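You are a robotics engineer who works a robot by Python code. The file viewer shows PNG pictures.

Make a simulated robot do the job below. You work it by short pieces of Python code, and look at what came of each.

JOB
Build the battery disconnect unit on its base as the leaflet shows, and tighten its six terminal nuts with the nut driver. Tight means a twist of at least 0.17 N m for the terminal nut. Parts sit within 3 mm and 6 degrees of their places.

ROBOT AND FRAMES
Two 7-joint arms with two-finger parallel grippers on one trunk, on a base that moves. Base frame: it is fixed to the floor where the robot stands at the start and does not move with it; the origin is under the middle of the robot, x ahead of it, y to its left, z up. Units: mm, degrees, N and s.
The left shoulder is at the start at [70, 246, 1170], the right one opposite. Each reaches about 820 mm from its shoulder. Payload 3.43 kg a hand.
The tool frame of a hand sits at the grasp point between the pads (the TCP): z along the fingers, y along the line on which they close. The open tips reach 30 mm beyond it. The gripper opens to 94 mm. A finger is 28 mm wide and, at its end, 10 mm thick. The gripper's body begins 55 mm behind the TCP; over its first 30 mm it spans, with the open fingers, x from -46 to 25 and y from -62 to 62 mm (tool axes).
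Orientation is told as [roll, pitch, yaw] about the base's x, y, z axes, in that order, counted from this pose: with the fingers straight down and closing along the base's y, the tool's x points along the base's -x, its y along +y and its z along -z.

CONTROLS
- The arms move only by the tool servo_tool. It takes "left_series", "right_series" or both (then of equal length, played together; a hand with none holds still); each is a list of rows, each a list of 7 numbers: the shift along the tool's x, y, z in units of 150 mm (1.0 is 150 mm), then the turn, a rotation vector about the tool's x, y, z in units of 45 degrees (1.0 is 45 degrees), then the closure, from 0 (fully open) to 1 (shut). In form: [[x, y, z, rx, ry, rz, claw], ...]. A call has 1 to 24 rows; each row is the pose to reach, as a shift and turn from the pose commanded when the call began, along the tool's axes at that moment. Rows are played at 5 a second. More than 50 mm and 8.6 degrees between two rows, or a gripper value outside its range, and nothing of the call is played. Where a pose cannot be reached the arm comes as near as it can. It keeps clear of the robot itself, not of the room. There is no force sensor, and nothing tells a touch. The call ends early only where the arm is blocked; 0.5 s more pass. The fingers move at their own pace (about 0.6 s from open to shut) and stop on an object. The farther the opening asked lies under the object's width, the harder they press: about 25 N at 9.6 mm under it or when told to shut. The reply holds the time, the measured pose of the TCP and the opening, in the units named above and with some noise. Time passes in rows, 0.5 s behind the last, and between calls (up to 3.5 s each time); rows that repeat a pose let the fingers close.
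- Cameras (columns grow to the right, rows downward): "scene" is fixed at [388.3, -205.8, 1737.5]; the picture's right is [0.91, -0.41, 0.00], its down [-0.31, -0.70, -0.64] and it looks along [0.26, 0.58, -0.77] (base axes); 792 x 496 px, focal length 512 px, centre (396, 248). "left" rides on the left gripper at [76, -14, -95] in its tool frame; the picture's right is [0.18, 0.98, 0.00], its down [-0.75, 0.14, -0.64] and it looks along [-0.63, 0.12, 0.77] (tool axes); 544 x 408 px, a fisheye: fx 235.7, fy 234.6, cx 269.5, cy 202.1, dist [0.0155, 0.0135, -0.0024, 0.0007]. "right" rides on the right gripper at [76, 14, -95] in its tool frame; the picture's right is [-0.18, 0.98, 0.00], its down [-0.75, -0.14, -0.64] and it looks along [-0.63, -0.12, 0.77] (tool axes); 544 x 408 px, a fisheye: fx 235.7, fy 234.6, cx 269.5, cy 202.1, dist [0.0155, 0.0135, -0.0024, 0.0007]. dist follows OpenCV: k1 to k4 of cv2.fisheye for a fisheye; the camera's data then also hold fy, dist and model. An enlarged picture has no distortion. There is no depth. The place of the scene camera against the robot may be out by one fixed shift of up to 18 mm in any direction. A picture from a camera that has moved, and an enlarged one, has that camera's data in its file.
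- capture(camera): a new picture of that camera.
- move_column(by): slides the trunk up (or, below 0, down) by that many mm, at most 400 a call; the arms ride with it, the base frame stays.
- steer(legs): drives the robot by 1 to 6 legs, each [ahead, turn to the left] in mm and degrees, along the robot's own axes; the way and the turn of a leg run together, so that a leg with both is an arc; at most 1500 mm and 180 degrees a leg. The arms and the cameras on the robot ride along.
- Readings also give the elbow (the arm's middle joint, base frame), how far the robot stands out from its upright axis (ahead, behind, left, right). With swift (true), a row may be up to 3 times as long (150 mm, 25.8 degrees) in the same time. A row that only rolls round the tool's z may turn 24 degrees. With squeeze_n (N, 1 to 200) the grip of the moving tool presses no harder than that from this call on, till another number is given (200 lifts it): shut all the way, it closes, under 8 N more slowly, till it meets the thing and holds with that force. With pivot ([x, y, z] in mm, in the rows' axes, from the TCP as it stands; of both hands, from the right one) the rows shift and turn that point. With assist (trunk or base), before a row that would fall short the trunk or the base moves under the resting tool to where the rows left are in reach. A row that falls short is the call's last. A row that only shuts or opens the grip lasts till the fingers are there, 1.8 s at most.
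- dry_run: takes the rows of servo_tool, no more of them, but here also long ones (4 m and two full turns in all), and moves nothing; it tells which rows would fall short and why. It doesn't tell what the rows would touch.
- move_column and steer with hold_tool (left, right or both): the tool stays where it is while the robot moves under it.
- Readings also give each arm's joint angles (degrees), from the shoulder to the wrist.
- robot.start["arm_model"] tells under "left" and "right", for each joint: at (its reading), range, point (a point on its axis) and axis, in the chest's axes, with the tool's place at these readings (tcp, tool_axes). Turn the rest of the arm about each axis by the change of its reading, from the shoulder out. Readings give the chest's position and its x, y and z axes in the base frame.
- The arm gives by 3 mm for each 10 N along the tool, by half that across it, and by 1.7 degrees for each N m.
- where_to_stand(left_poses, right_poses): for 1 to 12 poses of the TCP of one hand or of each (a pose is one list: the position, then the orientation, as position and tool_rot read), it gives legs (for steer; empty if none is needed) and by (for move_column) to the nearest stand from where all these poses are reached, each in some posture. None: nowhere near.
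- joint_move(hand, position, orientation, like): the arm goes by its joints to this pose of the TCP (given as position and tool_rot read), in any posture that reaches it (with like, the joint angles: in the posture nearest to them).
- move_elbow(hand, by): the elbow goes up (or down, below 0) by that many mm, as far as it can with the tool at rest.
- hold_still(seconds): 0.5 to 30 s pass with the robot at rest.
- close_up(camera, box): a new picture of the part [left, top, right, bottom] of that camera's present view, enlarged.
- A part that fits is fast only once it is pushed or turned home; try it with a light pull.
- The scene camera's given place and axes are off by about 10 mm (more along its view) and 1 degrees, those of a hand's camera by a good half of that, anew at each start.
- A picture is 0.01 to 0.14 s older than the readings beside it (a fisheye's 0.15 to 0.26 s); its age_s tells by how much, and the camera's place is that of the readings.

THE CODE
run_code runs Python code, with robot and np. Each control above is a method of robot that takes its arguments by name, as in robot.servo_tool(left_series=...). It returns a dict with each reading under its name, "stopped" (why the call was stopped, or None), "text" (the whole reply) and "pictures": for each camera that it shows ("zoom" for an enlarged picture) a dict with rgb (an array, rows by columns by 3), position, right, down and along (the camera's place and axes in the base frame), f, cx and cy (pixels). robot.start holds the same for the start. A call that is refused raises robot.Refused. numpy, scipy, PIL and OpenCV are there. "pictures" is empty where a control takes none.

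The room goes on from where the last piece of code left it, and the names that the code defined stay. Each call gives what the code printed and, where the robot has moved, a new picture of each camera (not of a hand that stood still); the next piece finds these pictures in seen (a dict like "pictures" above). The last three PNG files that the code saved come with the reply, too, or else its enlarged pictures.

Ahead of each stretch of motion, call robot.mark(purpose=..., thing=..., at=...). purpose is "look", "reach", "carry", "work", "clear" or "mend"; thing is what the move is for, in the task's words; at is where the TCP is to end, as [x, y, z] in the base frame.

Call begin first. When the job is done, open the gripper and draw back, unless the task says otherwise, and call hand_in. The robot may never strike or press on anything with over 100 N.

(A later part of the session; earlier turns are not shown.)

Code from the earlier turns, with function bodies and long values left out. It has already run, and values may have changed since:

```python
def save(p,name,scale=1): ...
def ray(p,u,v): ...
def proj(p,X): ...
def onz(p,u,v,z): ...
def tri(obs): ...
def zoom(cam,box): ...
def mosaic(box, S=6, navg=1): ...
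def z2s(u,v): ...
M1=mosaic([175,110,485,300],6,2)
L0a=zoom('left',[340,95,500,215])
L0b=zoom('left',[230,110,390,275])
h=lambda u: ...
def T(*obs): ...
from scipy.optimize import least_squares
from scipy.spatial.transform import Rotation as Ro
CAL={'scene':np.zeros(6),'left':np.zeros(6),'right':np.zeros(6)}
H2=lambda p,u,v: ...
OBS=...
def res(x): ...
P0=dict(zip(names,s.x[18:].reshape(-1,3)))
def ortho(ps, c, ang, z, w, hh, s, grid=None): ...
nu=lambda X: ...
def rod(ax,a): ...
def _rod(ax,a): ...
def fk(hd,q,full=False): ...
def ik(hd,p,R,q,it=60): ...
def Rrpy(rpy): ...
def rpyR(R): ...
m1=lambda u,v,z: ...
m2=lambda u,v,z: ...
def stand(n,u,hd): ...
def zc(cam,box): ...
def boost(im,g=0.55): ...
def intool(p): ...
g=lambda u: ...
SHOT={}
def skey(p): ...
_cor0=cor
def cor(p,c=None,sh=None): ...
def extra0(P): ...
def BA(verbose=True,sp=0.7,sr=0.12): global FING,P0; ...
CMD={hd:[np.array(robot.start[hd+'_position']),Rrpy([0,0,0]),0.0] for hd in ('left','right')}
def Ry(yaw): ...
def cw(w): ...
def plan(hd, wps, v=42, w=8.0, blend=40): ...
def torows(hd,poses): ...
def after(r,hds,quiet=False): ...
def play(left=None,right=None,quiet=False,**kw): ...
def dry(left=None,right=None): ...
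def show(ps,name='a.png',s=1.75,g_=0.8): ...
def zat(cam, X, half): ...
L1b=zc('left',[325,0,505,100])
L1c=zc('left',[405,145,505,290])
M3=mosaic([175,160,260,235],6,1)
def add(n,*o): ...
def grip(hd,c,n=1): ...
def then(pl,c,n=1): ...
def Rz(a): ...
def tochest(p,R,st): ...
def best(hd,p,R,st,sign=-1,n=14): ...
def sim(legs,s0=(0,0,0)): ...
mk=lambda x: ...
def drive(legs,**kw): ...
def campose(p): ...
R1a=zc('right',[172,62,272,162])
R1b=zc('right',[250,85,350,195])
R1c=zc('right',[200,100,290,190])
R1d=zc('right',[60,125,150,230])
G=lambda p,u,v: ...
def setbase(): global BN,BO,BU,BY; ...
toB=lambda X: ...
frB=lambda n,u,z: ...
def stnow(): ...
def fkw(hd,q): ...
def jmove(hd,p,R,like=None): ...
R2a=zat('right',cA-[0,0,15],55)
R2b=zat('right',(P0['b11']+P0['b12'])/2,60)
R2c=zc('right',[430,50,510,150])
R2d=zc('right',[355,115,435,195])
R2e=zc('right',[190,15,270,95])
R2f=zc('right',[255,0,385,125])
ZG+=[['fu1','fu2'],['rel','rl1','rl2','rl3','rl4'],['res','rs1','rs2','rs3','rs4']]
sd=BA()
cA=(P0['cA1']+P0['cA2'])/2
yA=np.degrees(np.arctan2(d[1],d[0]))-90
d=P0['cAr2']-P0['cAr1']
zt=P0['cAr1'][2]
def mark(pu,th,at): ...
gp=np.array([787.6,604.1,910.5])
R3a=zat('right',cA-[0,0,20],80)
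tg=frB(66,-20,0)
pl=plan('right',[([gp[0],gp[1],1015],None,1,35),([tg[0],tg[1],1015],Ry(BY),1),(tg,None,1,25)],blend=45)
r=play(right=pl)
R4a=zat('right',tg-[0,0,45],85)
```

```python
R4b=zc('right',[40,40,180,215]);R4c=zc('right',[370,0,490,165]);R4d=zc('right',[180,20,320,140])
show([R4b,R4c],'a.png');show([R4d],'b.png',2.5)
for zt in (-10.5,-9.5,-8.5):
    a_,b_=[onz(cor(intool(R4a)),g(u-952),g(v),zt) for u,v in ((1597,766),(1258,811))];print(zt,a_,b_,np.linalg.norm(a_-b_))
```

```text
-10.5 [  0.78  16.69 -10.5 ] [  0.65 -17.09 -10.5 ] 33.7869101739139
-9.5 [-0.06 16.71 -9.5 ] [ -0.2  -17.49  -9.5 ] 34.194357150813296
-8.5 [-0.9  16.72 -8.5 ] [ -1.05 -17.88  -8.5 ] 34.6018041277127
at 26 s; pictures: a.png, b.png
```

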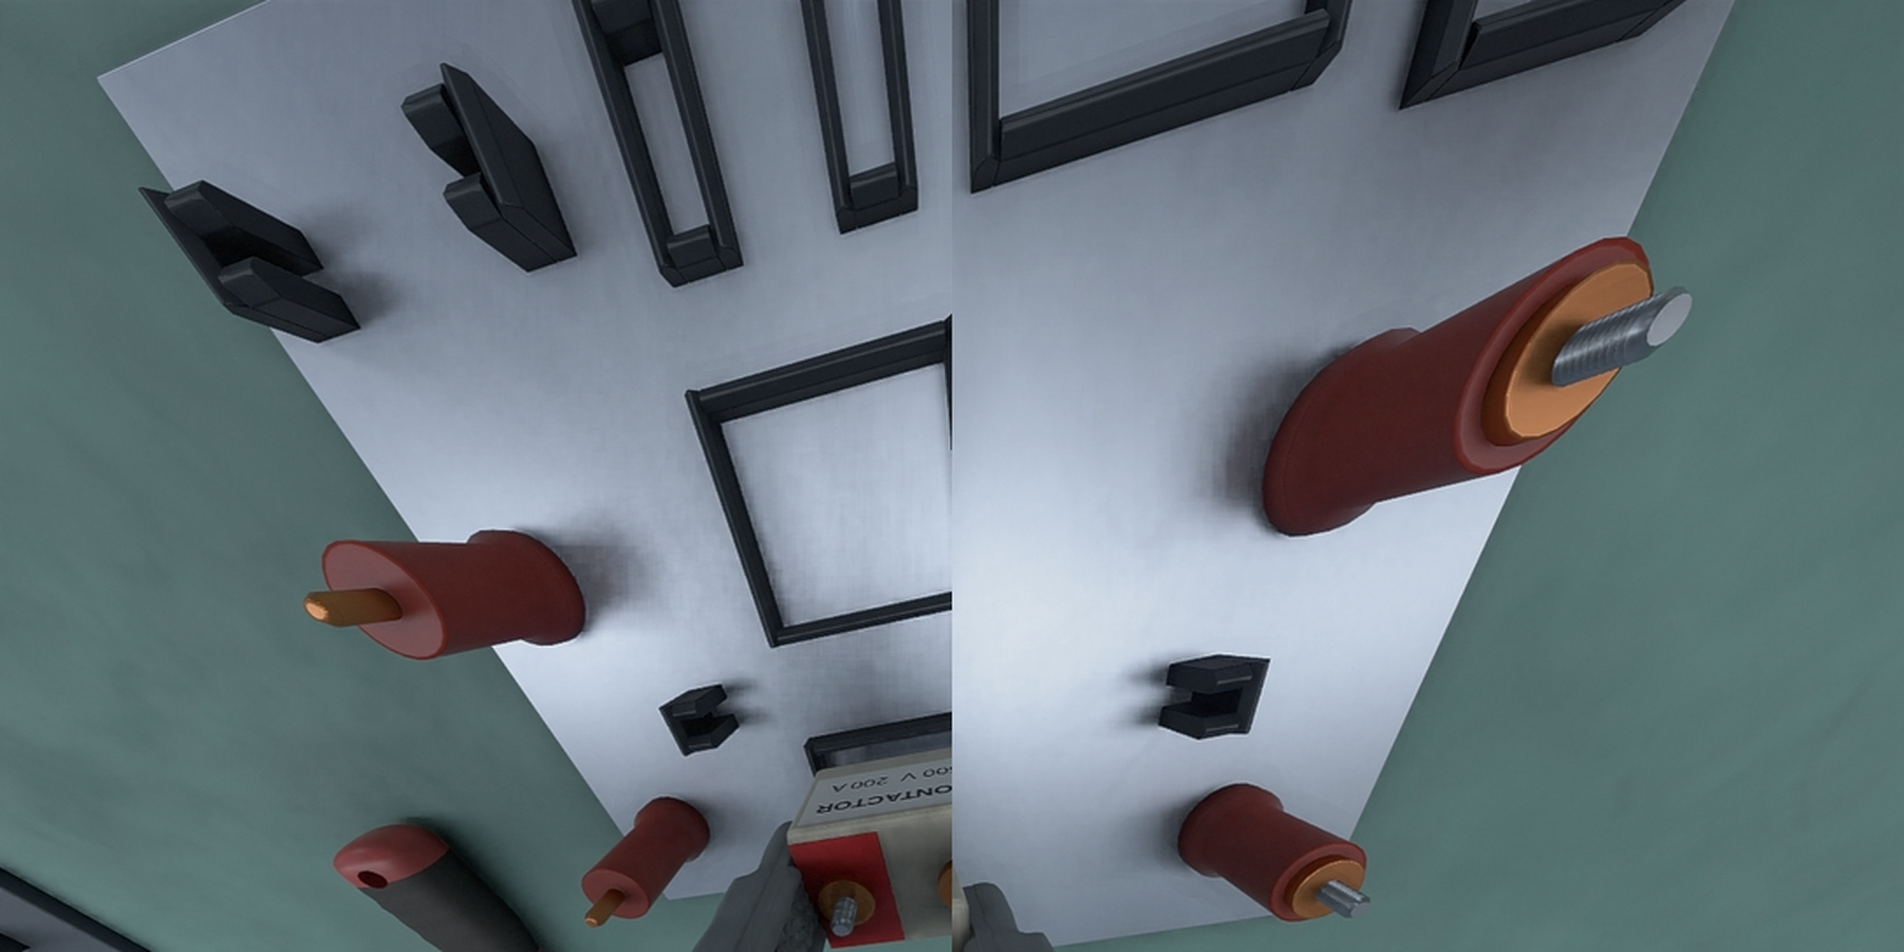

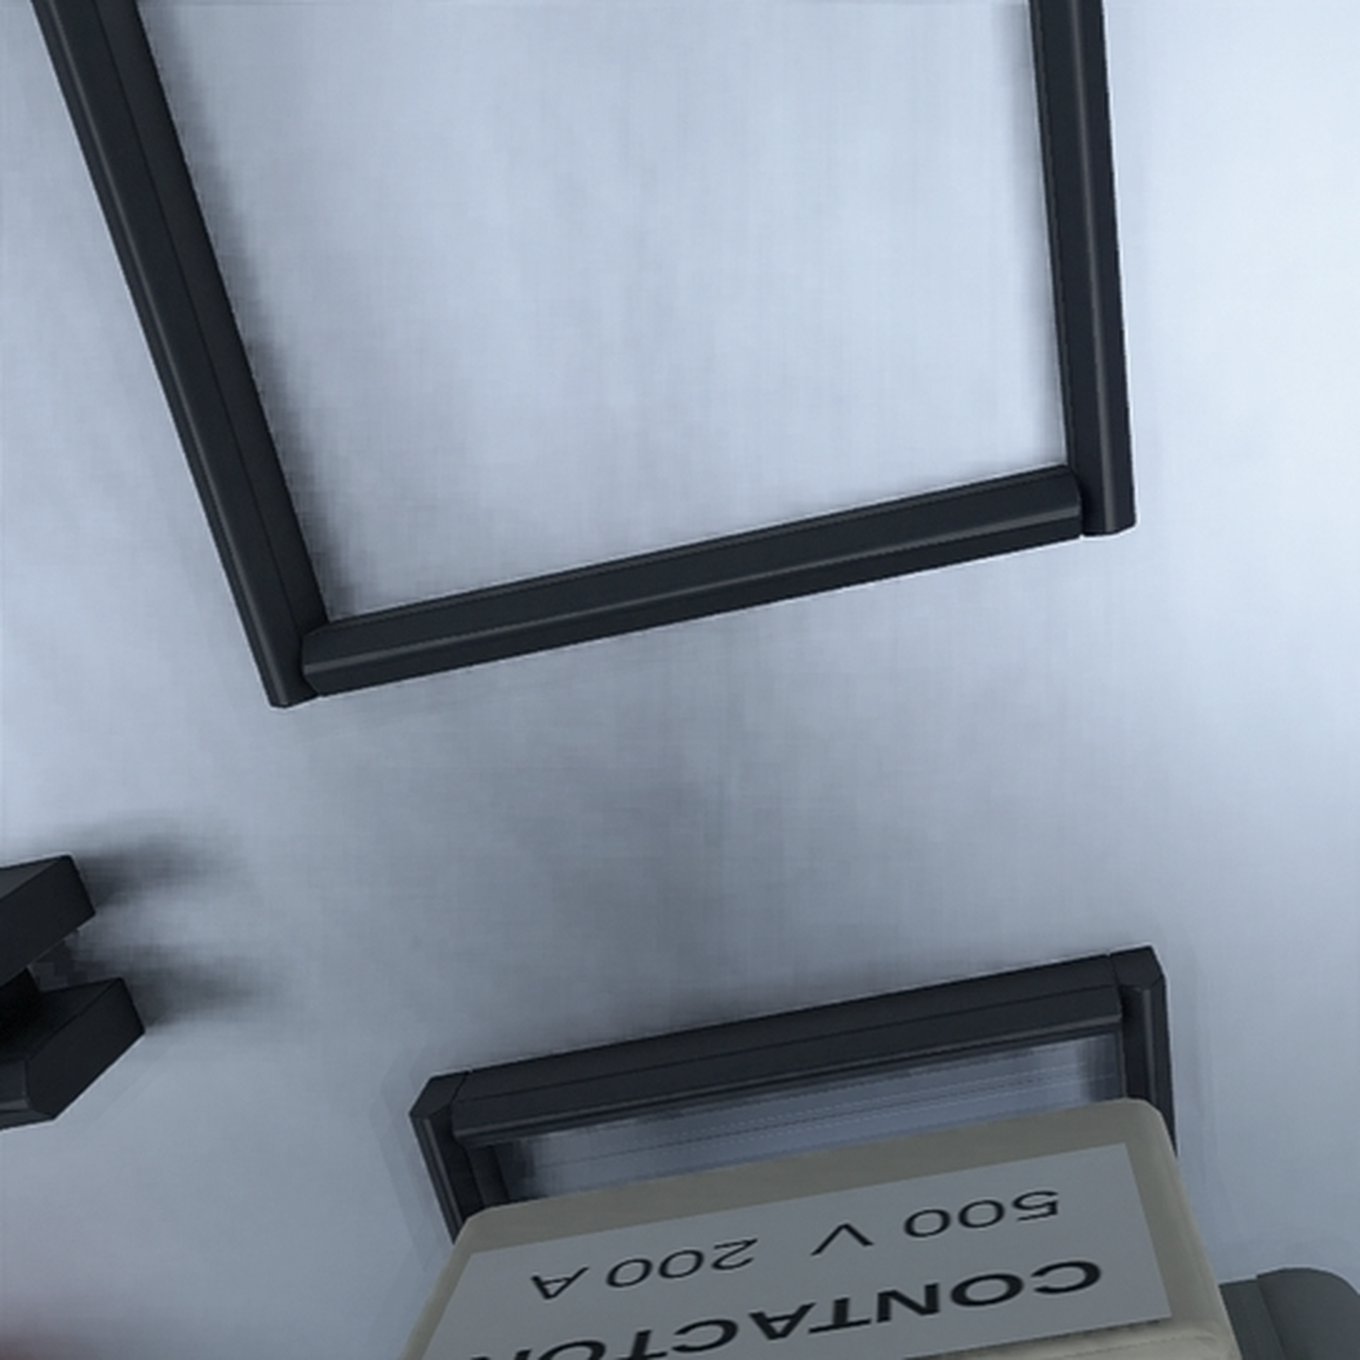

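```python
k25=lambda p,u,v:(p,(u+.5)/2.5-.5,(v+.5)/2.5-.5)
add('pFR',G(R4b,315,608));add('pBR',G(R4b,591,921));add('sFL',G(R4c,1669,318));add('sRL',G(R4c,1361,908));add('bFR',G(R4b,98,77));add('bBR',G(R4b,666,899));add('dh',G(R4b,372,878))
add('fr1',k25(R4d,429,1077),G(R1c,272,533));add('fr2',k25(R4d,1152,946),G(R1c,586,599))
add('ff1',G(R1c,319,128));add('ff2',G(R1c,671,212))
ZG+=[['bFR','fr1','fr2','ff1','ff2']]
sd=BA();setbase()
for n in ('bFR','bFL','bBR','bBL','sFL','sRL','pFR','pBR','fr1','fr2','ff1','ff2'): print(n,toB(P0[n]))
def truepose(p):
    # tool pose implied by the corrected camera pose
    hd=p['cam'];q=cor(p);m=_cor0(intool(p),CAL[hd]);Am=np.stack([m['right'],m['down'],m['along']],1)
    Rt=np.stack([q['right'],q['down'],q['along']],1)@Am.T;return q['position']-Rt@m['position'],Rt
tp_,Rt=truepose(R4a);print('tool',tp_,rpyR(Rt),toB(tp_),'cmd',CMD['right'][0],SHOT[skey(R4a)])
for zt in (-9.7,):
    a_,b_=[onz(cor(intool(R4a)),g(u-952),g(v),zt) for u,v in ((1597,766),(1258,811))];print(a_,b_,toB(tp_+Rt@a_),toB(tp_+Rt@b_))
print([ (truepose(R3a)[0],rpyR(truepose(R3a)[1]))], [onz(cor(intool(R3a)),g(u),g(v),-9.7) for u,v in ((684,607),(302,658))])
```

```text
cost 51.4 n 237 
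 [[-7.66 -2.34 -7.37  0.08 -0.75  0.97]
 [-3.01 -3.5  -0.86 -0.05 -0.17 -0.37]
 [ 2.67  2.95  4.57 -0.27  0.36 -0.74]] 
sd [2.12 2.47 1.82 0.12 0.1  0.08 0.36 0.51 1.28 0.14 0.12 0.09 0.31 0.51 1.3  0.12 0.1  0.09] fing [13.73 48.07 29.97] outl []
base [425.7  799.47 866.62] 26.61627581724416
bFR [-103.47 -149.84   -0.02]
bFL [-103.48  149.85   -0.07]
bBR [ 103.47 -149.87    0.1 ]
bBL [103.48 149.85  -0.  ]
sFL [-18.19 105.42  61.07]
sRL [ 66.13 105.45  61.09]
pFR [ -18.46 -123.01   65.2 ]
pBR [  65.77 -123.01   65.28]
fr1 [ 40.03 -53.75   0.06]
fr2 [40.08 13.46 -0.02]
ff1 [-44.27 -53.46  -0.02]
ff2 [-44.42  13.7   -0.02]
tool [491.87 812.11 943.68] [-0.02 -0.1  26.63] [ 64.82 -18.35  77.06] cmd [493.39 811.72 942.  ] [ 0.62  0.42 -2.17 -0.   -0.03 -0.09]
[ 0.05 16.81 -9.7 ] [ -0.12 -17.26  -9.7 ] [64.75 -1.54 86.75] [ 64.92 -35.6   86.77]
[(array([787.21, 605.1 , 911.73]), array([-0.24,  0.17, 10.91]))] [array([-0.07, 17.05, -9.7 ]), array([ -0.28, -17.03,  -9.7 ])]
at 26 s; pictures: none, as the robot has not moved
```

```python
R4e=zc('right',[100,0,420,110])
a=ortho([R1a,R1b,R1c],frB(-20,0,0),BY,BO[2],320,180,6,10);save(a,'a.png')
```

```text
at 26 s; pictures: a.png
```

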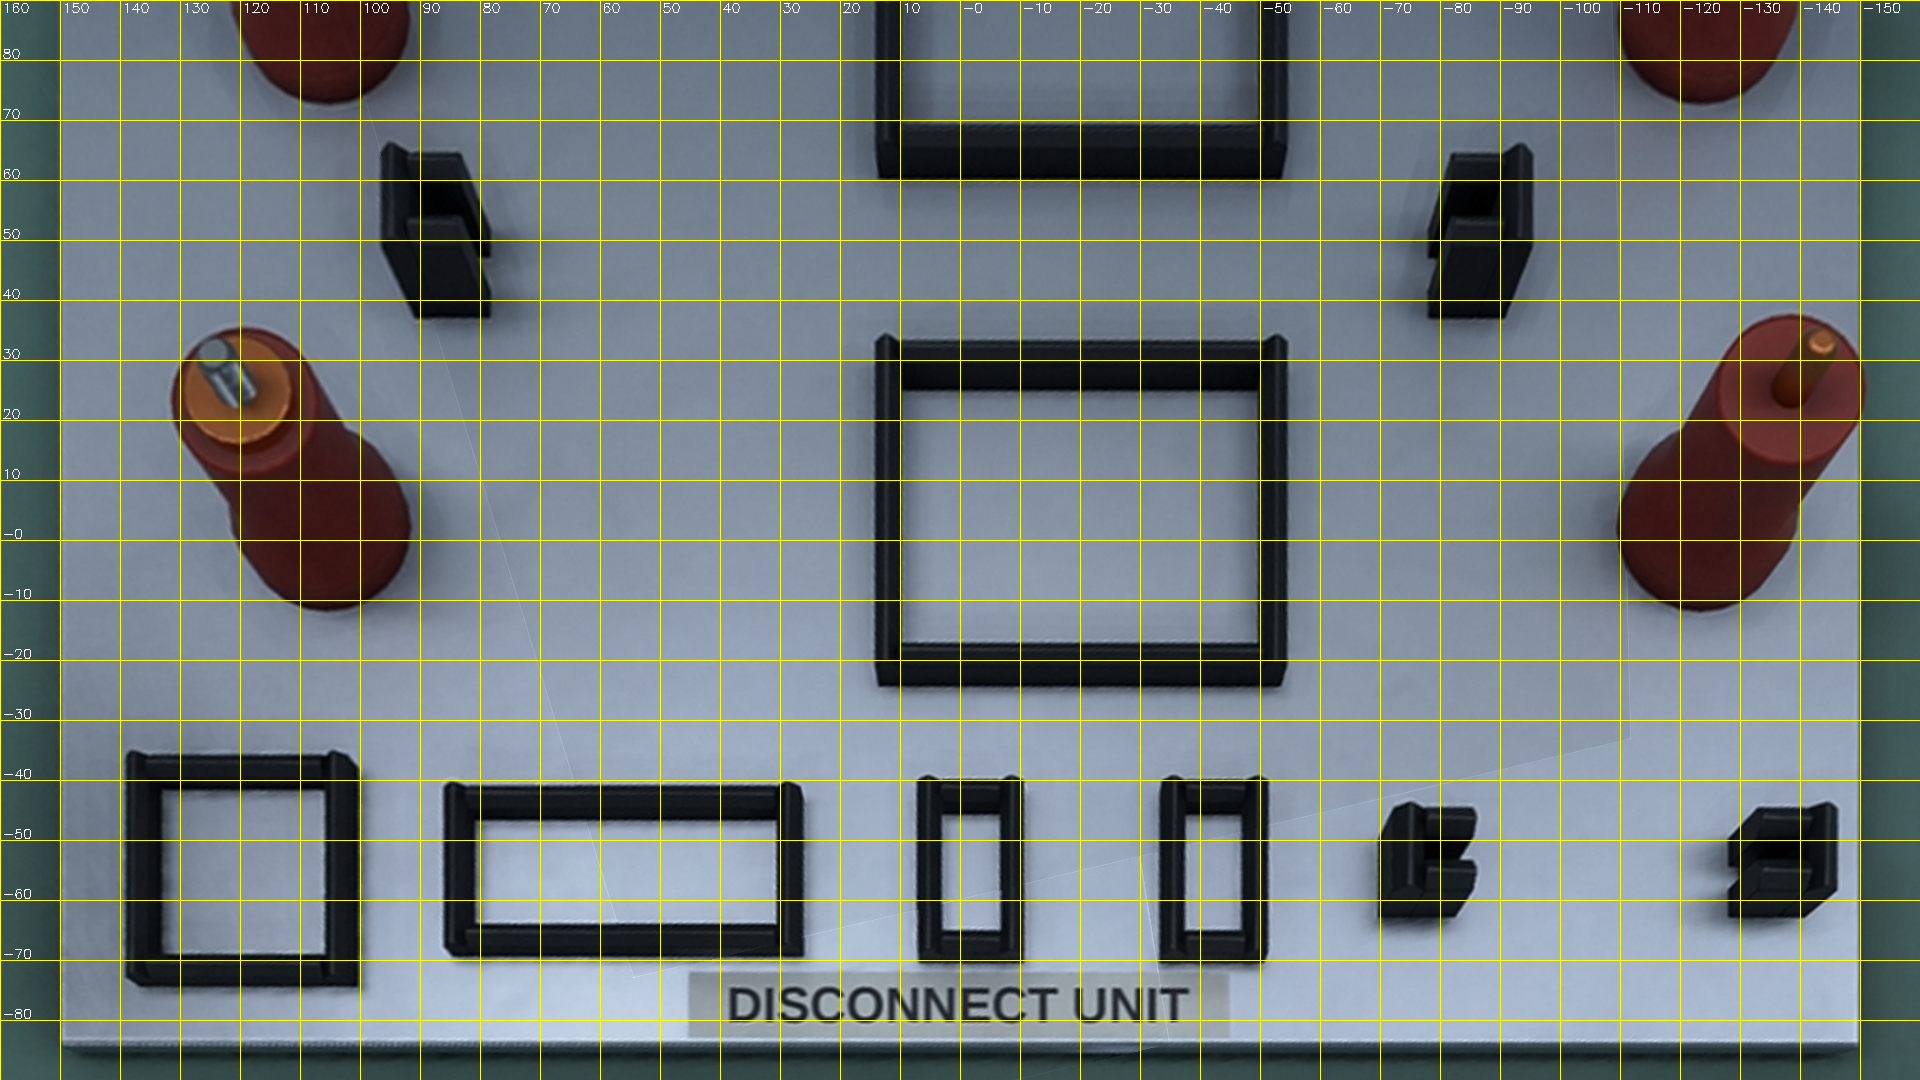

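```python
from scipy.ndimage import map_coordinates,gaussian_filter1d
BM=dict(t=4.0,nF=-17.8,nR=66.6,uC=-20.0,hCn=22.5,hCu=29.5,nA=-76.0,uRel=118.6,hRel=14.4,uRes=55.4,hResn=9.3,hResu=25.3,uRf=-1.9,uGf=-42.2,hFn=10.4,hFu=4.6,uP=-105.1,hPo=35.4,hPn=6.7,nB=24.2,hBo=90.7,hBn=7.2,hPl=103.6,hPu=149.9)
FILLED=set()
def segs(m):
    S=[]  # (name, axis of normal 0=n 1=u, coordinate, sign of normal (to the bright side), from, to, kind)
    for nm,cn,cu,hn,hu in (('cF',m['nF'],m['uC'],m['hCn'],m['hCu']),('cR',m['nR'],m['uC'],m['hCn'],m['hCu']),('rel',m['nA'],m['uRel'],m['hRel'],m['hRel']),('res',m['nA'],m['uRes'],m['hResn'],m['hResu']),('rf',m['nA'],m['uRf'],m['hFn'],m['hFu']),('gf',m['nA'],m['uGf'],m['hFn'],m['hFu'])):
        t=m['t']
        for s in (1,-1):
            S.append((nm+'o',0,cn+s*(hn+t),s,cu-hu-t,cu+hu+t,'f'));S.append((nm+'o',1,cu+s*(hu+t),s,cn-hn-t,cn+hn+t,'f'))
            S.append((nm+'i',0,cn+s*hn,-s,cu-hu,cu+hu,'f'));S.append((nm+'i',1,cu+s*hu,-s,cn-hn,cn+hn,'f'))
    for nm,cn,cu,hn,ho in (('pcb',m['nA'],m['uP'],m['hPn'],m['hPo']),('bar',m['nB'],0,m['hBn'],m['hBo'])):
        for e in (1,-1):
            a,b=sorted((cu+e*ho,cu+e*(ho-12)))
            for s in (1,-1): S.append((nm+'o',0,cn+s*hn,s,a,b,'f'))
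            S.append((nm+'o',1,cu+e*ho,e,cn-hn,cn+hn,'f'))
    for s in (1,-1):
        S.append(('pl',0,s*m['hPl'],-s,-149,149,'p'));S.append(('pl',1,s*m['hPu'],-s,-103,103,'p'))
    return S
def camB(p,d=np.zeros(6)):
    q=cor(p);Q=Rz(BY).T;A=Q@np.stack([q['right'],q['down'],q['along']],1);A=Ro.from_rotvec(np.radians(d[3:])).as_matrix()@A
    q=dict(q);q['position']=Q@(q['position']-BO)+d[:3];q['right'],q['down'],q['along']=A.T;return q
def edges(p,d,rng_=2.5):
    q=camB(p,d);gim=p['rgb'].astype(float);gim=gim[...,2]*0.6+gim[...,0]*0.4;H_,W_=gim.shape;out=[];offs=np.arange(-rng_-1.2,rng_+1.2,0.06)
    for si,(nm,ax,c,s,a,b,kind) in enumerate(segs(BM)):
        if nm[-1]=='i' and nm[:-1] in FILLED: continue
        step=3.0 if kind=='f' else 7.0
        for t in np.arange(a+2.5,b-2.4,step):
            X=np.zeros(3);X[ax]=c;X[1-ax]=t;v=q['position']-X;dist=np.linalg.norm(v)
            if v@q['along']>-0.25*dist: continue
            if kind=='f' and v[ax]*s<0.04*dist: continue
            if kind=='p' and v[ax]*s<0.02*dist: continue
            nn=np.zeros(3);nn[ax]=s;tt=np.zeros(3);tt[1-ax]=1
            Xs=X+offs[:,None,None]*nn+np.linspace(-1,1,5)[None,:,None]*tt
            uv=proj(q,Xs)
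            if uv[...,0].min()<1 or uv[...,1].min()<1 or uv[...,0].max()>W_-2 or uv[...,1].max()>H_-2: continue
            tv=uv[len(offs)//2,-1]-uv[len(offs)//2,0];tv/=np.linalg.norm(tv);dv=(uv[-1,2]-uv[0,2])/(offs[-1]-offs[0]);ppm=abs(tv[0]*dv[1]-tv[1]*dv[0])
            if ppm<0.9: continue
            pr=map_coordinates(gim,[uv[...,1],uv[...,0]],order=1).mean(1);gr=gaussian_filter1d(pr,max(1.5,0.6/ppm/0.06),order=1)
            k0=20;i=k0+np.argmax(gr[k0:-k0]);
            if i<=k0 or i>=len(gr)-k0-1: continue
            w=int(min(19,max(8,2.5/ppm/0.06)));lo,hi=pr[i-w],pr[i+w]
            if kind=='f' and not(lo<62 and hi>lo*1.7 and hi-lo>30): continue
            if kind=='p' and not(hi>lo*1.25 and hi-lo>22): continue
            di=0.5*(gr[i-1]-gr[i+1])/(gr[i-1]-2*gr[i]+gr[i+1]);o=offs[i]+di*0.06
            u_,v_=proj(q,X+o*nn);out.append((si,u_,v_,ppm))
    return np.array(out).reshape(-1,4)
def eres(p,E,d,S):
    q=camB(p,d);X=onz(q,E[:,1],E[:,2],0);idx=E[:,0].astype(int);ax=np.array([S[i][1] for i in idx]);c=np.array([S[i][2] for i in idx]);pl_=np.array([S[i][6]=='p' for i in idx])
    e=X[np.arange(len(idx)),ax]-c
    return e/np.sqrt((0.4/E[:,3])**2+np.where(pl_,0.2,0.08)**2)
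def locate(ps,verbose=True,d=None):
    d=np.zeros(6) if d is None else d;S=segs(BM)
    for rg_ in (3.0,1.2,0.7):
        Es=[(p,edges(p,d,rg_)) for p in ps];Es=[(p,E) for p,E in Es if len(E)]
        f=lambda x:np.concatenate([eres(p,E,x,S) for p,E in Es]+[x/np.array([2,2,2,.3,.3,.3])])
        s=least_squares(f,d,loss='cauchy',f_scale=1.5 if rg_<2 else 4);d=s.x
    sd=np.sqrt(np.diag(np.linalg.inv(s.jac.T@s.jac)))
    if verbose: print('locate n',len(s.fun)-6,'inl',int((abs(s.fun)<2).sum())-6,'med',np.median(abs(s.fun)).round(2),'d',d,'sd',sd)
    return d,Es
SH0={'R1':[R1a,R1b,R1c],'R4':[R4a,R4b,R4c,R4d,R4e],'L0':[L0a,L0b],'L1':[L1b],'M':[M1,M3]}
LOC={k:locate(v) for k,v in SH0.items()}
for it in range(2):
    keys=list(BM);x0=np.array([BM[k] for k in keys]);sk=list(SH0)
    def f(x):
        m=dict(zip(keys,x));S=segs(m);D=x[len(keys):].reshape(-1,6)
        return np.concatenate([eres(p,E,D[i],S) for i,k in enumerate(sk) for p,E in LOC[k][1]]+[(x[:len(keys)]-x0)/0.7,(D/np.array([2,2,2,.3,.3,.3])).ravel(),[(m['hPu']-149.9)/0.05]])
    s=least_squares(f,np.concatenate([x0]+[LOC[k][0] for k in sk]),loss='cauchy',f_scale=1.5)
    BM=dict(zip(keys,[float(a) for a in s.x[:len(keys)]]));D=s.x[len(keys):].reshape(-1,6)
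    LOC={k:locate(SH0[k],it==1,D[i]) for i,k in enumerate(sk)}
print({k:round(v,2) for k,v in BM.items()})
LD={skey(SH0[k][0]):LOC[k][0] for k in sk}
for n in ('sFL','sRL','pFR','pBR','bFR','bBR','lb1','lb2'):
    print(n,*tri([(camB(p,LD[skey(p)]),u,v) for p,u,v in OBS[n] if skey(p) in LD]))
```

```text
locate n 532 inl 528 med 0.35 d [ 2.09 -0.77  0.63  0.07  0.26  0.06] sd [0.19 0.33 0.15 0.04 0.03 0.01]
locate n 444 inl 403 med 0.56 d [ 0.05  0.51 -0.22 -0.05 -0.06 -0.02] sd [0.16 0.1  0.03 0.03 0.05 0.01]
locate n 253 inl 253 med 0.28 d [ 0.03 -0.31 -0.49  0.03 -0.01  0.04] sd [0.66 0.41 0.48 0.06 0.07 0.04]
locate n 21 inl 21 med 0.21 d [ 0.26  0.75 -0.4  -0.12  0.   -0.05] sd [0.39 0.43 0.82 0.14 0.14 0.06]
locate n 370 inl 362 med 0.34 d [ 2.15 -1.94  2.69 -0.05  0.12  0.07] sd [0.46 0.42 0.67 0.03 0.02 0.02]
locate n 532 inl 532 med 0.15 d [ 1.13 -0.46  0.64  0.03  0.17  0.03] sd [0.19 0.27 0.14 0.03 0.03 0.01]
locate n 444 inl 444 med 0.13 d [-0.08  0.43  0.01 -0.03 -0.03 -0.02] sd [0.12 0.07 0.03 0.02 0.04 0.01]
locate n 251 inl 251 med 0.12 d [-1.07 -0.21  0.09 -0.03 -0.07  0.01] sd [0.66 0.39 0.45 0.06 0.07 0.04]
locate n 24 inl 24 med 0.08 d [ 0.16 -0.11  0.07 -0.07  0.05  0.06] sd [0.36 0.41 0.73 0.13 0.12 0.06]
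locate n 372 inl 370 med 0.1 d [ 0.6  -2.8   3.01 -0.05  0.06  0.07] sd [0.43 0.34 0.55 0.02 0.02 0.02]
{'t': 3.89, 'nF': -17.98, 'nR': 66.48, 'uC': -19.97, 'hCn': 22.68, 'hCu': 29.71, 'nA': -76.29, 'uRel': 118.63, 'hRel': 14.44, 'uRes': 55.35, 'hResn': 9.42, 'hResu': 25.45, 'uRf': -1.9, 'uGf': -42.08, 'hFn': 10.43, 'hFu': 4.9, 'uP': -105.4, 'hPo': 35.58, 'hPn': 6.68, 'nB': 24.08, 'hBo': 90.82, 'hBn': 7.32, 'hPl': 103.63, 'hPu': 149.89}
sFL [-18.44 106.06  60.11] [1.0479038822805613, 1.1525958353476962, 0.5303250067358087]
sRL [ 66.25 105.75  60.54] [0.7059257354647714, 0.8252499360955236, 0.500391415392316, 0.4286850625275803]
pFR [ -18.38 -123.36   64.71] [0.2632963988320877, 0.17191826833157062, 0.38803809521967786, 0.25581744167855464, 0.11435415337409478]
pBR [  66.33 -123.7    64.65] [0.22967289755989298, 0.2296728975599328]
bFR [-103.45 -150.13   -1.16] [1.0388959635765371, 0.5548587483890245, 0.12853506317220145, 0.1239247431983548, 0.6767225899122697]
bBR [ 103.46 -150.65   -0.06] [0.5520329824589201, 0.7216929148303772, 0.32134696474065705]
lb1 [-92.22  45.58  -0.21] [0.2296970340777451, 0.6372234915892561, 0.8118620159424492]
lb2 [-92.44 -45.11  -0.08] [0.4922541818165665, 0.17291274228338024, 0.524898365188214]
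at 26 s; pictures: none, as the robot has not moved
```

```python
def toolB(p,d):
    hd=p['cam'];q=camB(p,d);m=_cor0(intool(p),CAL[hd]);Am=np.stack([m['right'],m['down'],m['along']],1)
    Rt=np.stack([q['right'],q['down'],q['along']],1)@Am.T;return q['position']-Rt@m['position'],Rt
def cap(cam):
    p=robot.capture(camera=cam)['pictures'][cam];p['cam']=cam;return p
def look(hd,verbose=True):
    # locate the hand on the base from a set of enlargements (no motion)
    ps=[zc(hd,b) for b in ([30,30,200,250],[150,0,390,130],[170,100,370,260],[340,20,510,250])]
    d,Es=locate(ps,verbose);t,Rt=toolB(ps[0],d);cB=toB(CMD[hd][0])
    LK[hd]=dict(ps=ps,d=d,t=t,R=Rt,off=t-cB,dR=Rt@(Rz(BY).T@CMD[hd][1]).T)
    if verbose: print(hd,'toolB',t,'rpy',rpyR(Rt),'off',t-cB,'rot off',np.degrees(Ro.from_matrix(LK[hd]['dR']).as_rotvec()))
    return t,Rt
LK={}
t,Rt=look('right')
def toW(hd,pB): return frB(*(np.array(pB,float)-LK[hd]['off']))
mark('work','rear contactor',toW('right',[66.5,-19.8,50.8]))
pl=plan('right',[(toW('right',[66.5,-19.8,66]),None,1,12),(toW('right',[66.5,-19.8,48.3]),None,1,6)],blend=5)
r=play(right=pl+[pl[-1]])
t,Rt=look('right');Z=zat('right',CMD['right'][0]-[0,0,25],85);show([Z],'a.png',2)
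```

```text
locate n 425 inl 425 med 0.13 d [-0.04  0.48  0.03 -0.04 -0.02 -0.01] sd [0.13 0.08 0.03 0.02 0.04 0.01]
right toolB [ 64.81 -17.95  77.13] rpy [-0.06 -0.12 -0.  ] off [-1.19  1.42  1.75] rot off [-0.06 -0.12 -0.05]
right t 27.4 cmd [495.73 810.83 913.17] err [-0.23  0.47  5.73] [-0.36 -0.18 -0.27] camerr None w 57.7 q [123.9, 3.6, 33.0, 87.9, -24.4, -57.6, 84.7] chest 1169.5
locate n 353 inl 353 med 0.18 d [-1.02  0.64 -0.33 -0.05  0.06  0.08] sd [0.12 0.07 0.03 0.02 0.04 0.02]
right toolB [ 66.75 -19.82  51.41] rpy [-0.35  0.02 -0.05] off [-0.95  1.4   4.86] rot off [-0.35  0.02 -0.1 ]
at 27 s; pictures: scene, right, a.png
```

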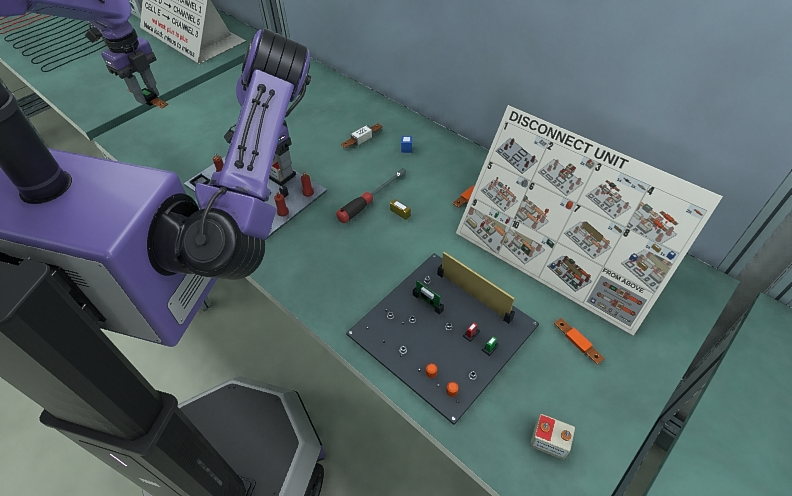

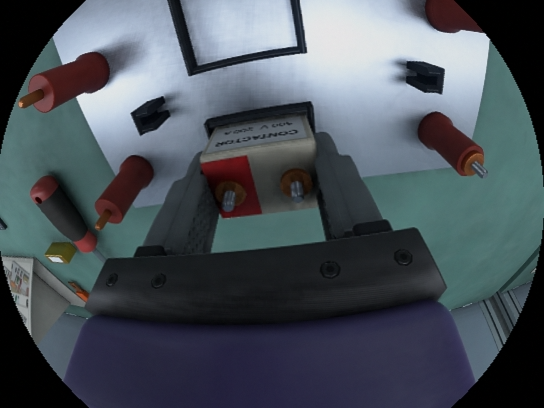

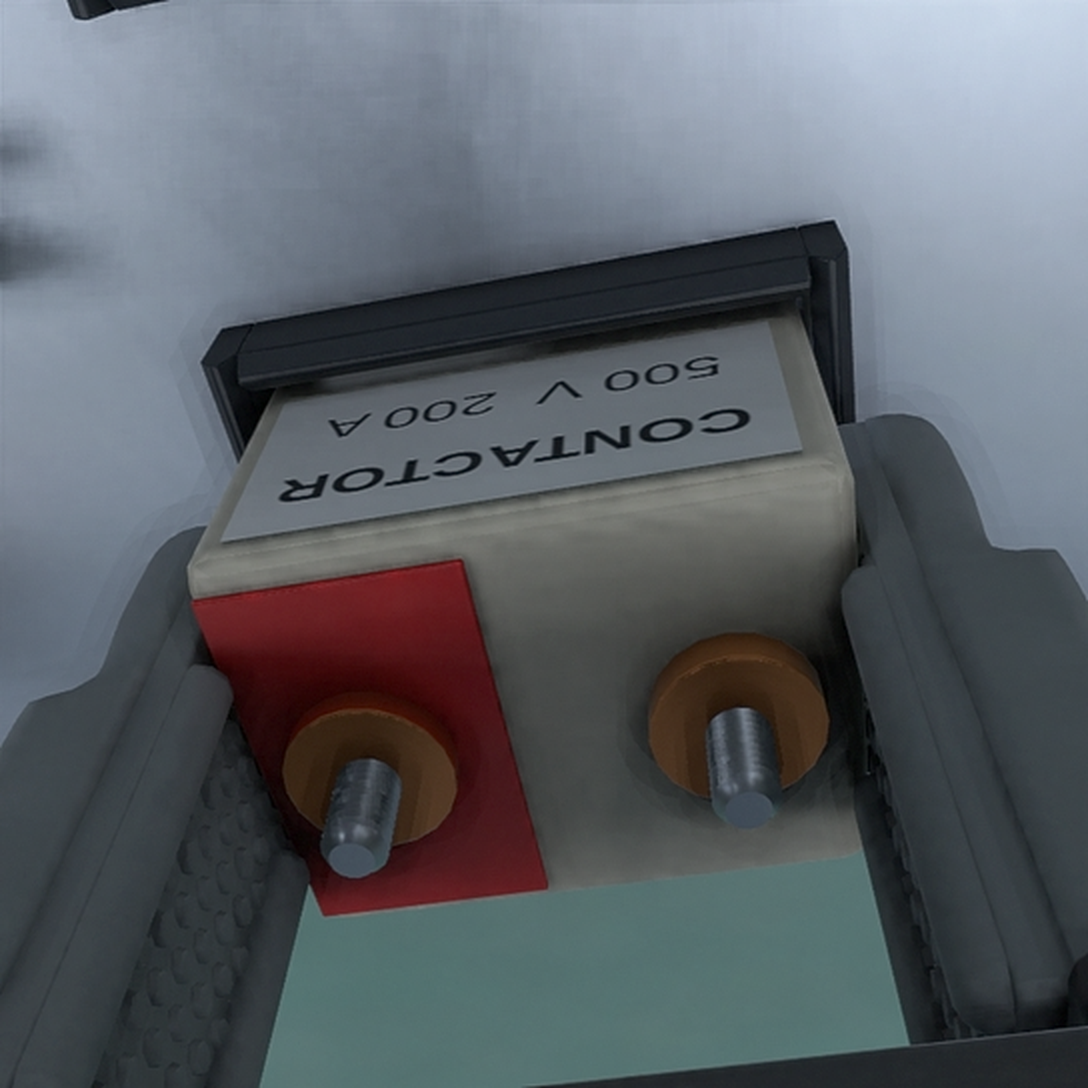

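```python
def rel(hd,dz,v=4,c=None,hold=1,**kw):
    pl=plan(hd,[(CMD[hd][0]+[0,0,dz],None,c,v)]);return play(**{hd:pl+[pl[-1]]*hold},**kw)
FILLED.add('cR')
r=rel('right',-3);t,Rt=look('right')
r=rel('right',6.1+2.0);t,Rt=look('right')
Z2=zat('right',CMD['right'][0]-[0,0,25],85);show([Z,Z2],'a.png',1.5)
```

```text
right t 28.1 cmd [495.73 810.83 910.17] err [-0.23  0.57  8.63] [-0.4  -0.09 -0.27] camerr None w 57.7 q [123.8, 3.6, 33.0, 87.7, -24.2, -57.8, 84.5] chest 1169.8
locate n 353 inl 353 med 0.17 d [-0.93  0.65 -0.34 -0.02  0.08  0.07] sd [0.12 0.07 0.03 0.02 0.04 0.02]
right toolB [ 66.84 -19.86  51.36] rpy [-0.32  0.13 -0.06] off [-0.85  1.37  7.81] rot off [-0.32  0.13 -0.11]
right t 29.2 cmd [495.73 810.83 918.27] err [-0.23  0.37  0.73] [-0.22 -0.22 -0.27] camerr None w 57.7 q [124.4, 3.6, 32.9, 88.4, -24.3, -57.2, 84.6] chest 1169.4
locate n 352 inl 352 med 0.18 d [-0.59  0.95 -0.33 -0.14  0.21  0.07] sd [0.12 0.07 0.03 0.02 0.05 0.02]
right toolB [ 66.84 -19.85  51.4 ] rpy [-0.31  0.12 -0.09] off [-0.85  1.37 -0.25] rot off [-0.31  0.12 -0.14]
at 29 s; pictures: scene, a.png
```

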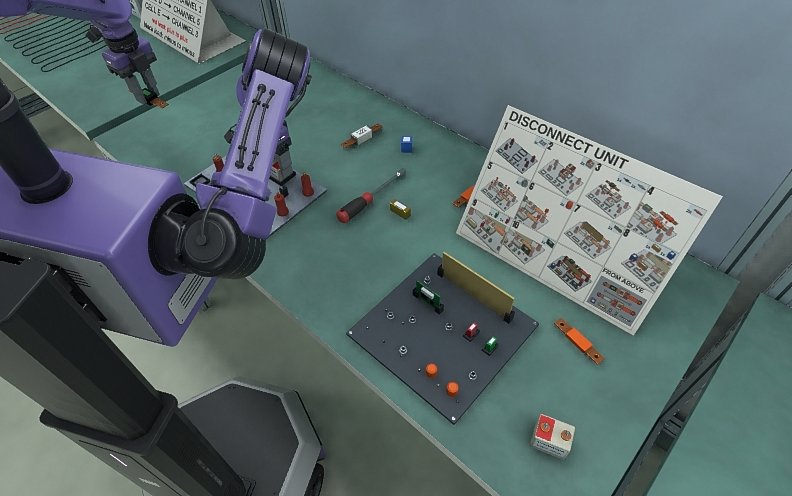

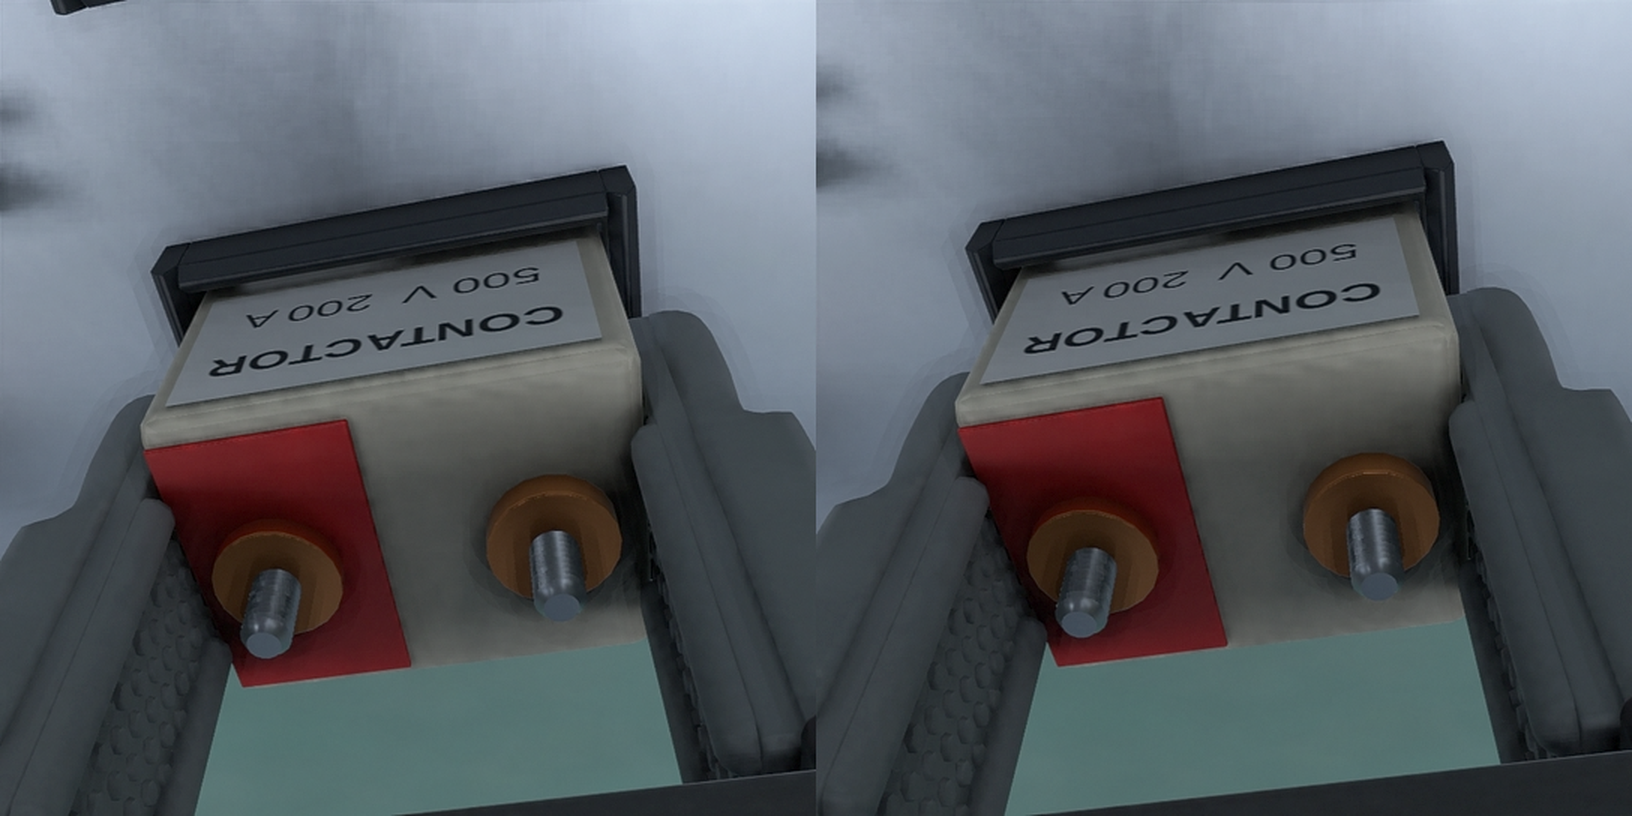

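```python
cB=(P0['cB1']+P0['cB2'])/2;d=P0['cB1']-P0['cB2'];yB=np.degrees(np.arctan2(d[1],d[0]))-90;print(cB,yB)
p=CMD['right'][0].copy()
mark('clear','rear contactor',p+[0,0,100])
pl0=[(p-[0,0,2],CMD['right'][1],cw(80))]*2
CMD0=[CMD['right'][0].copy(),CMD['right'][1].copy(),CMD['right'][2]]
def chain(hd,pl0,wps,**kw):
    keep=CMD[hd];CMD[hd]=list(pl0[-1])
    try: pl=plan(hd,wps,**kw)
    finally: CMD[hd]=keep
    return pl0+pl
gp=np.array([cB[0],cB[1],910.5])
pl=chain('right',pl0,[([p[0],p[1],1020],None,None,35),([700,420,1040],Ry(34),cw(84),46),([gp[0],gp[1],1010],Ry(yB),None,46),(gp+[0,0,50],None,None,35)],blend=110)
dry(right=pl);print(len(pl))
```

```text
[725.3  -28.64 919.19] 42.244115631231296
dry 27 every row is in reach
27
at 29 s; pictures: scene
```

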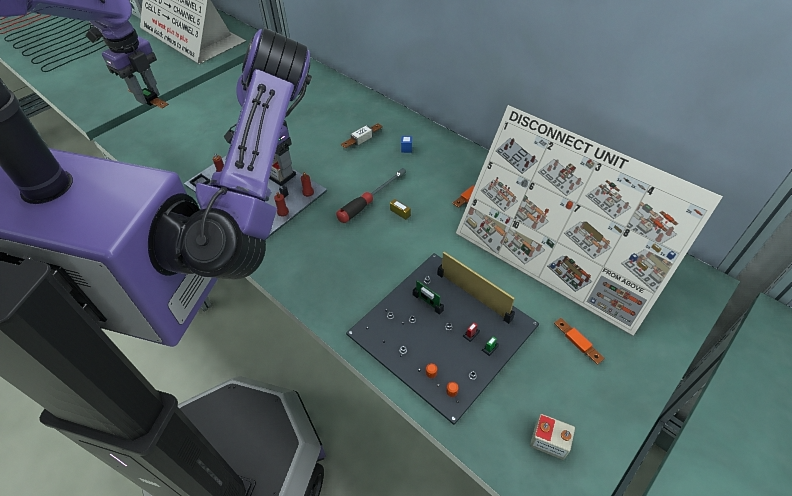

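```python
def release(hd,w,up,dz0=0,v=30,n=2):
    p=CMD[hd][0]+[0,0,dz0]
    pl=chain(hd,[(p,CMD[hd][1],cw(w))]*n,[(p+[0,0,up],None,None,v)]);return play(**{hd:pl})
r=release('right',82,70,-2)
t,Rt=look('right');R5=zat('right',frB(66.5,-20,55),45);R5d=LK['right']['d']
mark('reach','front contactor',gp)
p=CMD['right'][0]
pl=plan('right',[([p[0]+25,p[1]-45,1025],None,None,46),([700,420,1040],Ry(34),cw(84),47),([gp[0],gp[1],1015],Ry(yB),None,47),(gp+[0,0,65],None,None,35)],blend=110);print(len(pl))
r=play(right=pl)
R6a=zat('right',cB-[0,0,15],60);show([R5,R6a])
for n in ('cB1','cB2'): print(n,proj(cor(R6a),P0[n])*1.75+0.4+[952,0])
```

```text
right t 31.0 cmd [495.73 810.83 986.27] err [ 0.07 -0.53 -1.07] [-0.27 -0.13 -0.27] camerr None w 81.9 q [132.1, 5.5, 34.8, 89.6, -17.8, -65.1, 84.7] chest 1169.6
locate n 487 inl 487 med 0.17 d [-0.66 -0.14 -2.31  0.03 -0.09  0.09] sd [0.15 0.1  0.04 0.02 0.04 0.01]
right toolB [ 67.03 -20.75 117.28] rpy [-0.16 -0.06 -0.07] off [-0.67  0.47 -2.37] rot off [-0.16 -0.06 -0.12]
22
right t 36.3 cmd [725.3  -28.64 975.5 ] err [ 0.8   0.54 -0.5 ] [ 0.28 -0.16 -0.24] camerr None w 84.0 q [119.4, 132.4, 92.6, 71.1, -67.4, -134.2, -8.0] chest 1170.8
cB1 [1599.61  559.2 ]
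cB2 [1265.87  613.98]
at 36 s; pictures: scene, right, a.png
```

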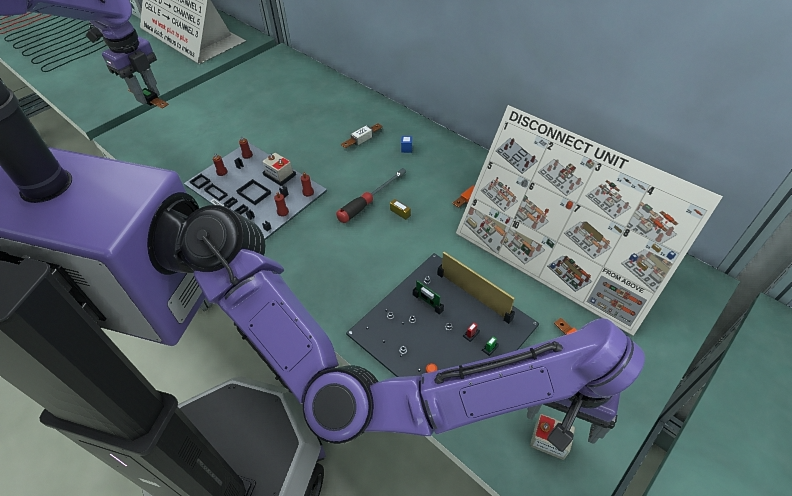

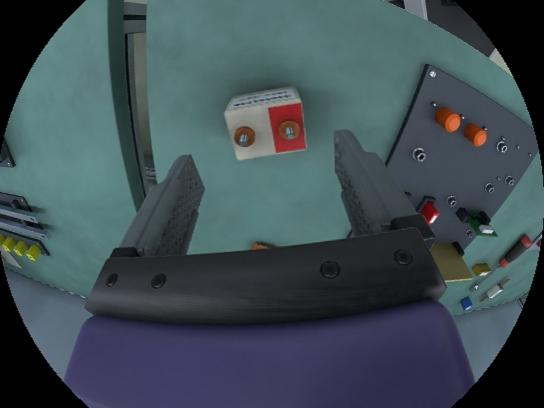

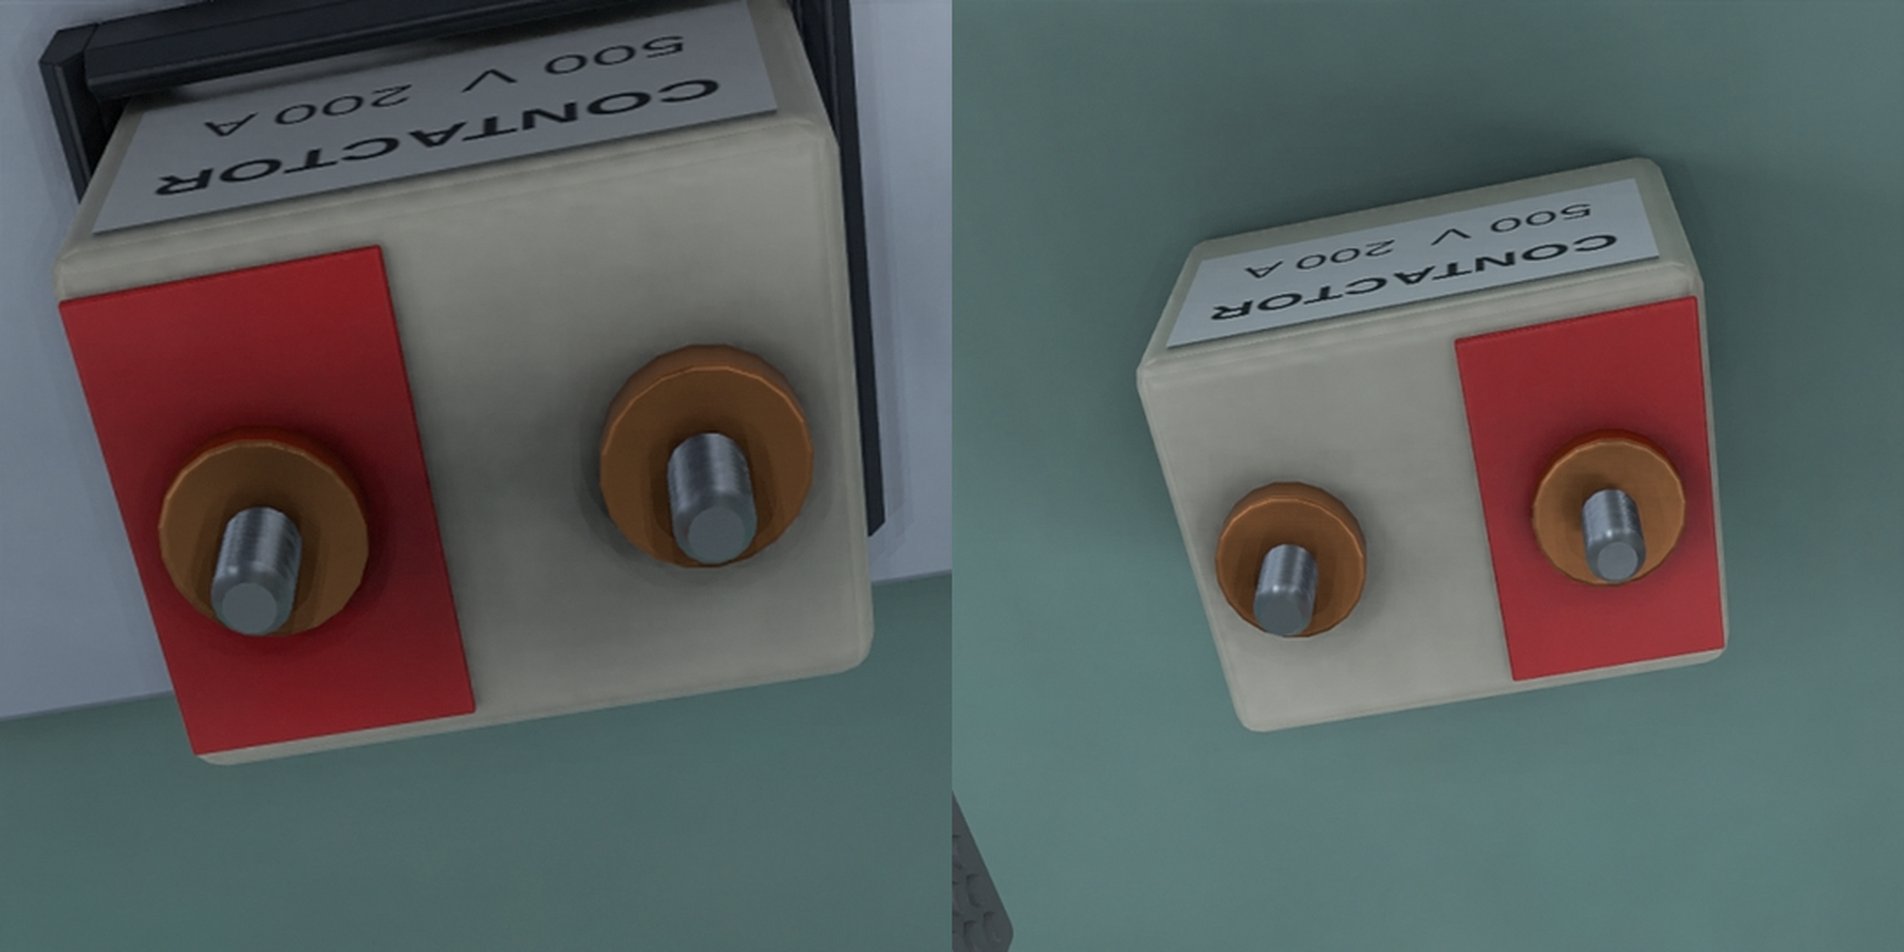

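```python
for u,v in ((716,533),(249,608)): print('rear studs',onz(camB(R5,R5d),g(u),g(v),61.0))
a_,b_=[onz(cor(R6a),g(u-952),g(v),cB[2]-1.5) for u,v in ((1617,561),(1280,613))];d=a_-b_;print(a_,b_,np.linalg.norm(d),np.degrees(np.arctan2(d[1],d[0]))-90)
yB=np.degrees(np.arctan2(d[1],d[0]))-90;gp=(a_+b_)/2;gp[2]=910.0
R6b=zc('right',[390,50,530,250])
def hold(pl,n=2): return pl+[pl[-1]]*n
pl=plan('right',[(gp+[0,0,30],Ry(yB),cw(80),25),(gp,None,cw(78),20)]);r=play(right=then(pl,1.0,2))
assert 54<r['right_gripper_width']<60
tg=frB(-18+0.8,-20-1.0,74)
mark('carry','front contactor',frB(-18,-20,51))
pl=plan('right',[([gp[0],gp[1],1020],None,1,40),([690,400,1035],Ry(34),1,48),([tg[0],tg[1],1020],Ry(BY),1,48),(tg,None,1,35)],blend=70);print(len(pl));dry(right=pl)
```

```text
rear studs [67.14 -2.81 61.  ]
rear studs [ 67.19 -37.07  61.  ]
[713.63 -14.03 917.69] [736.57 -39.81 917.69] 34.505668514966864 41.66278985263227
right t 38.5 cmd [725.1  -26.92 910.  ] err [ 0.7  -0.68  0.8 ] [ 0.22  0.06 -0.06] camerr None w 57.7 q [126.5, 135.2, 84.5, 69.6, -77.6, -124.5, -15.2] chest 1170.7
25
dry 25 every row is in reach
at 39 s; pictures: scene, right, 169_zoom.png
```

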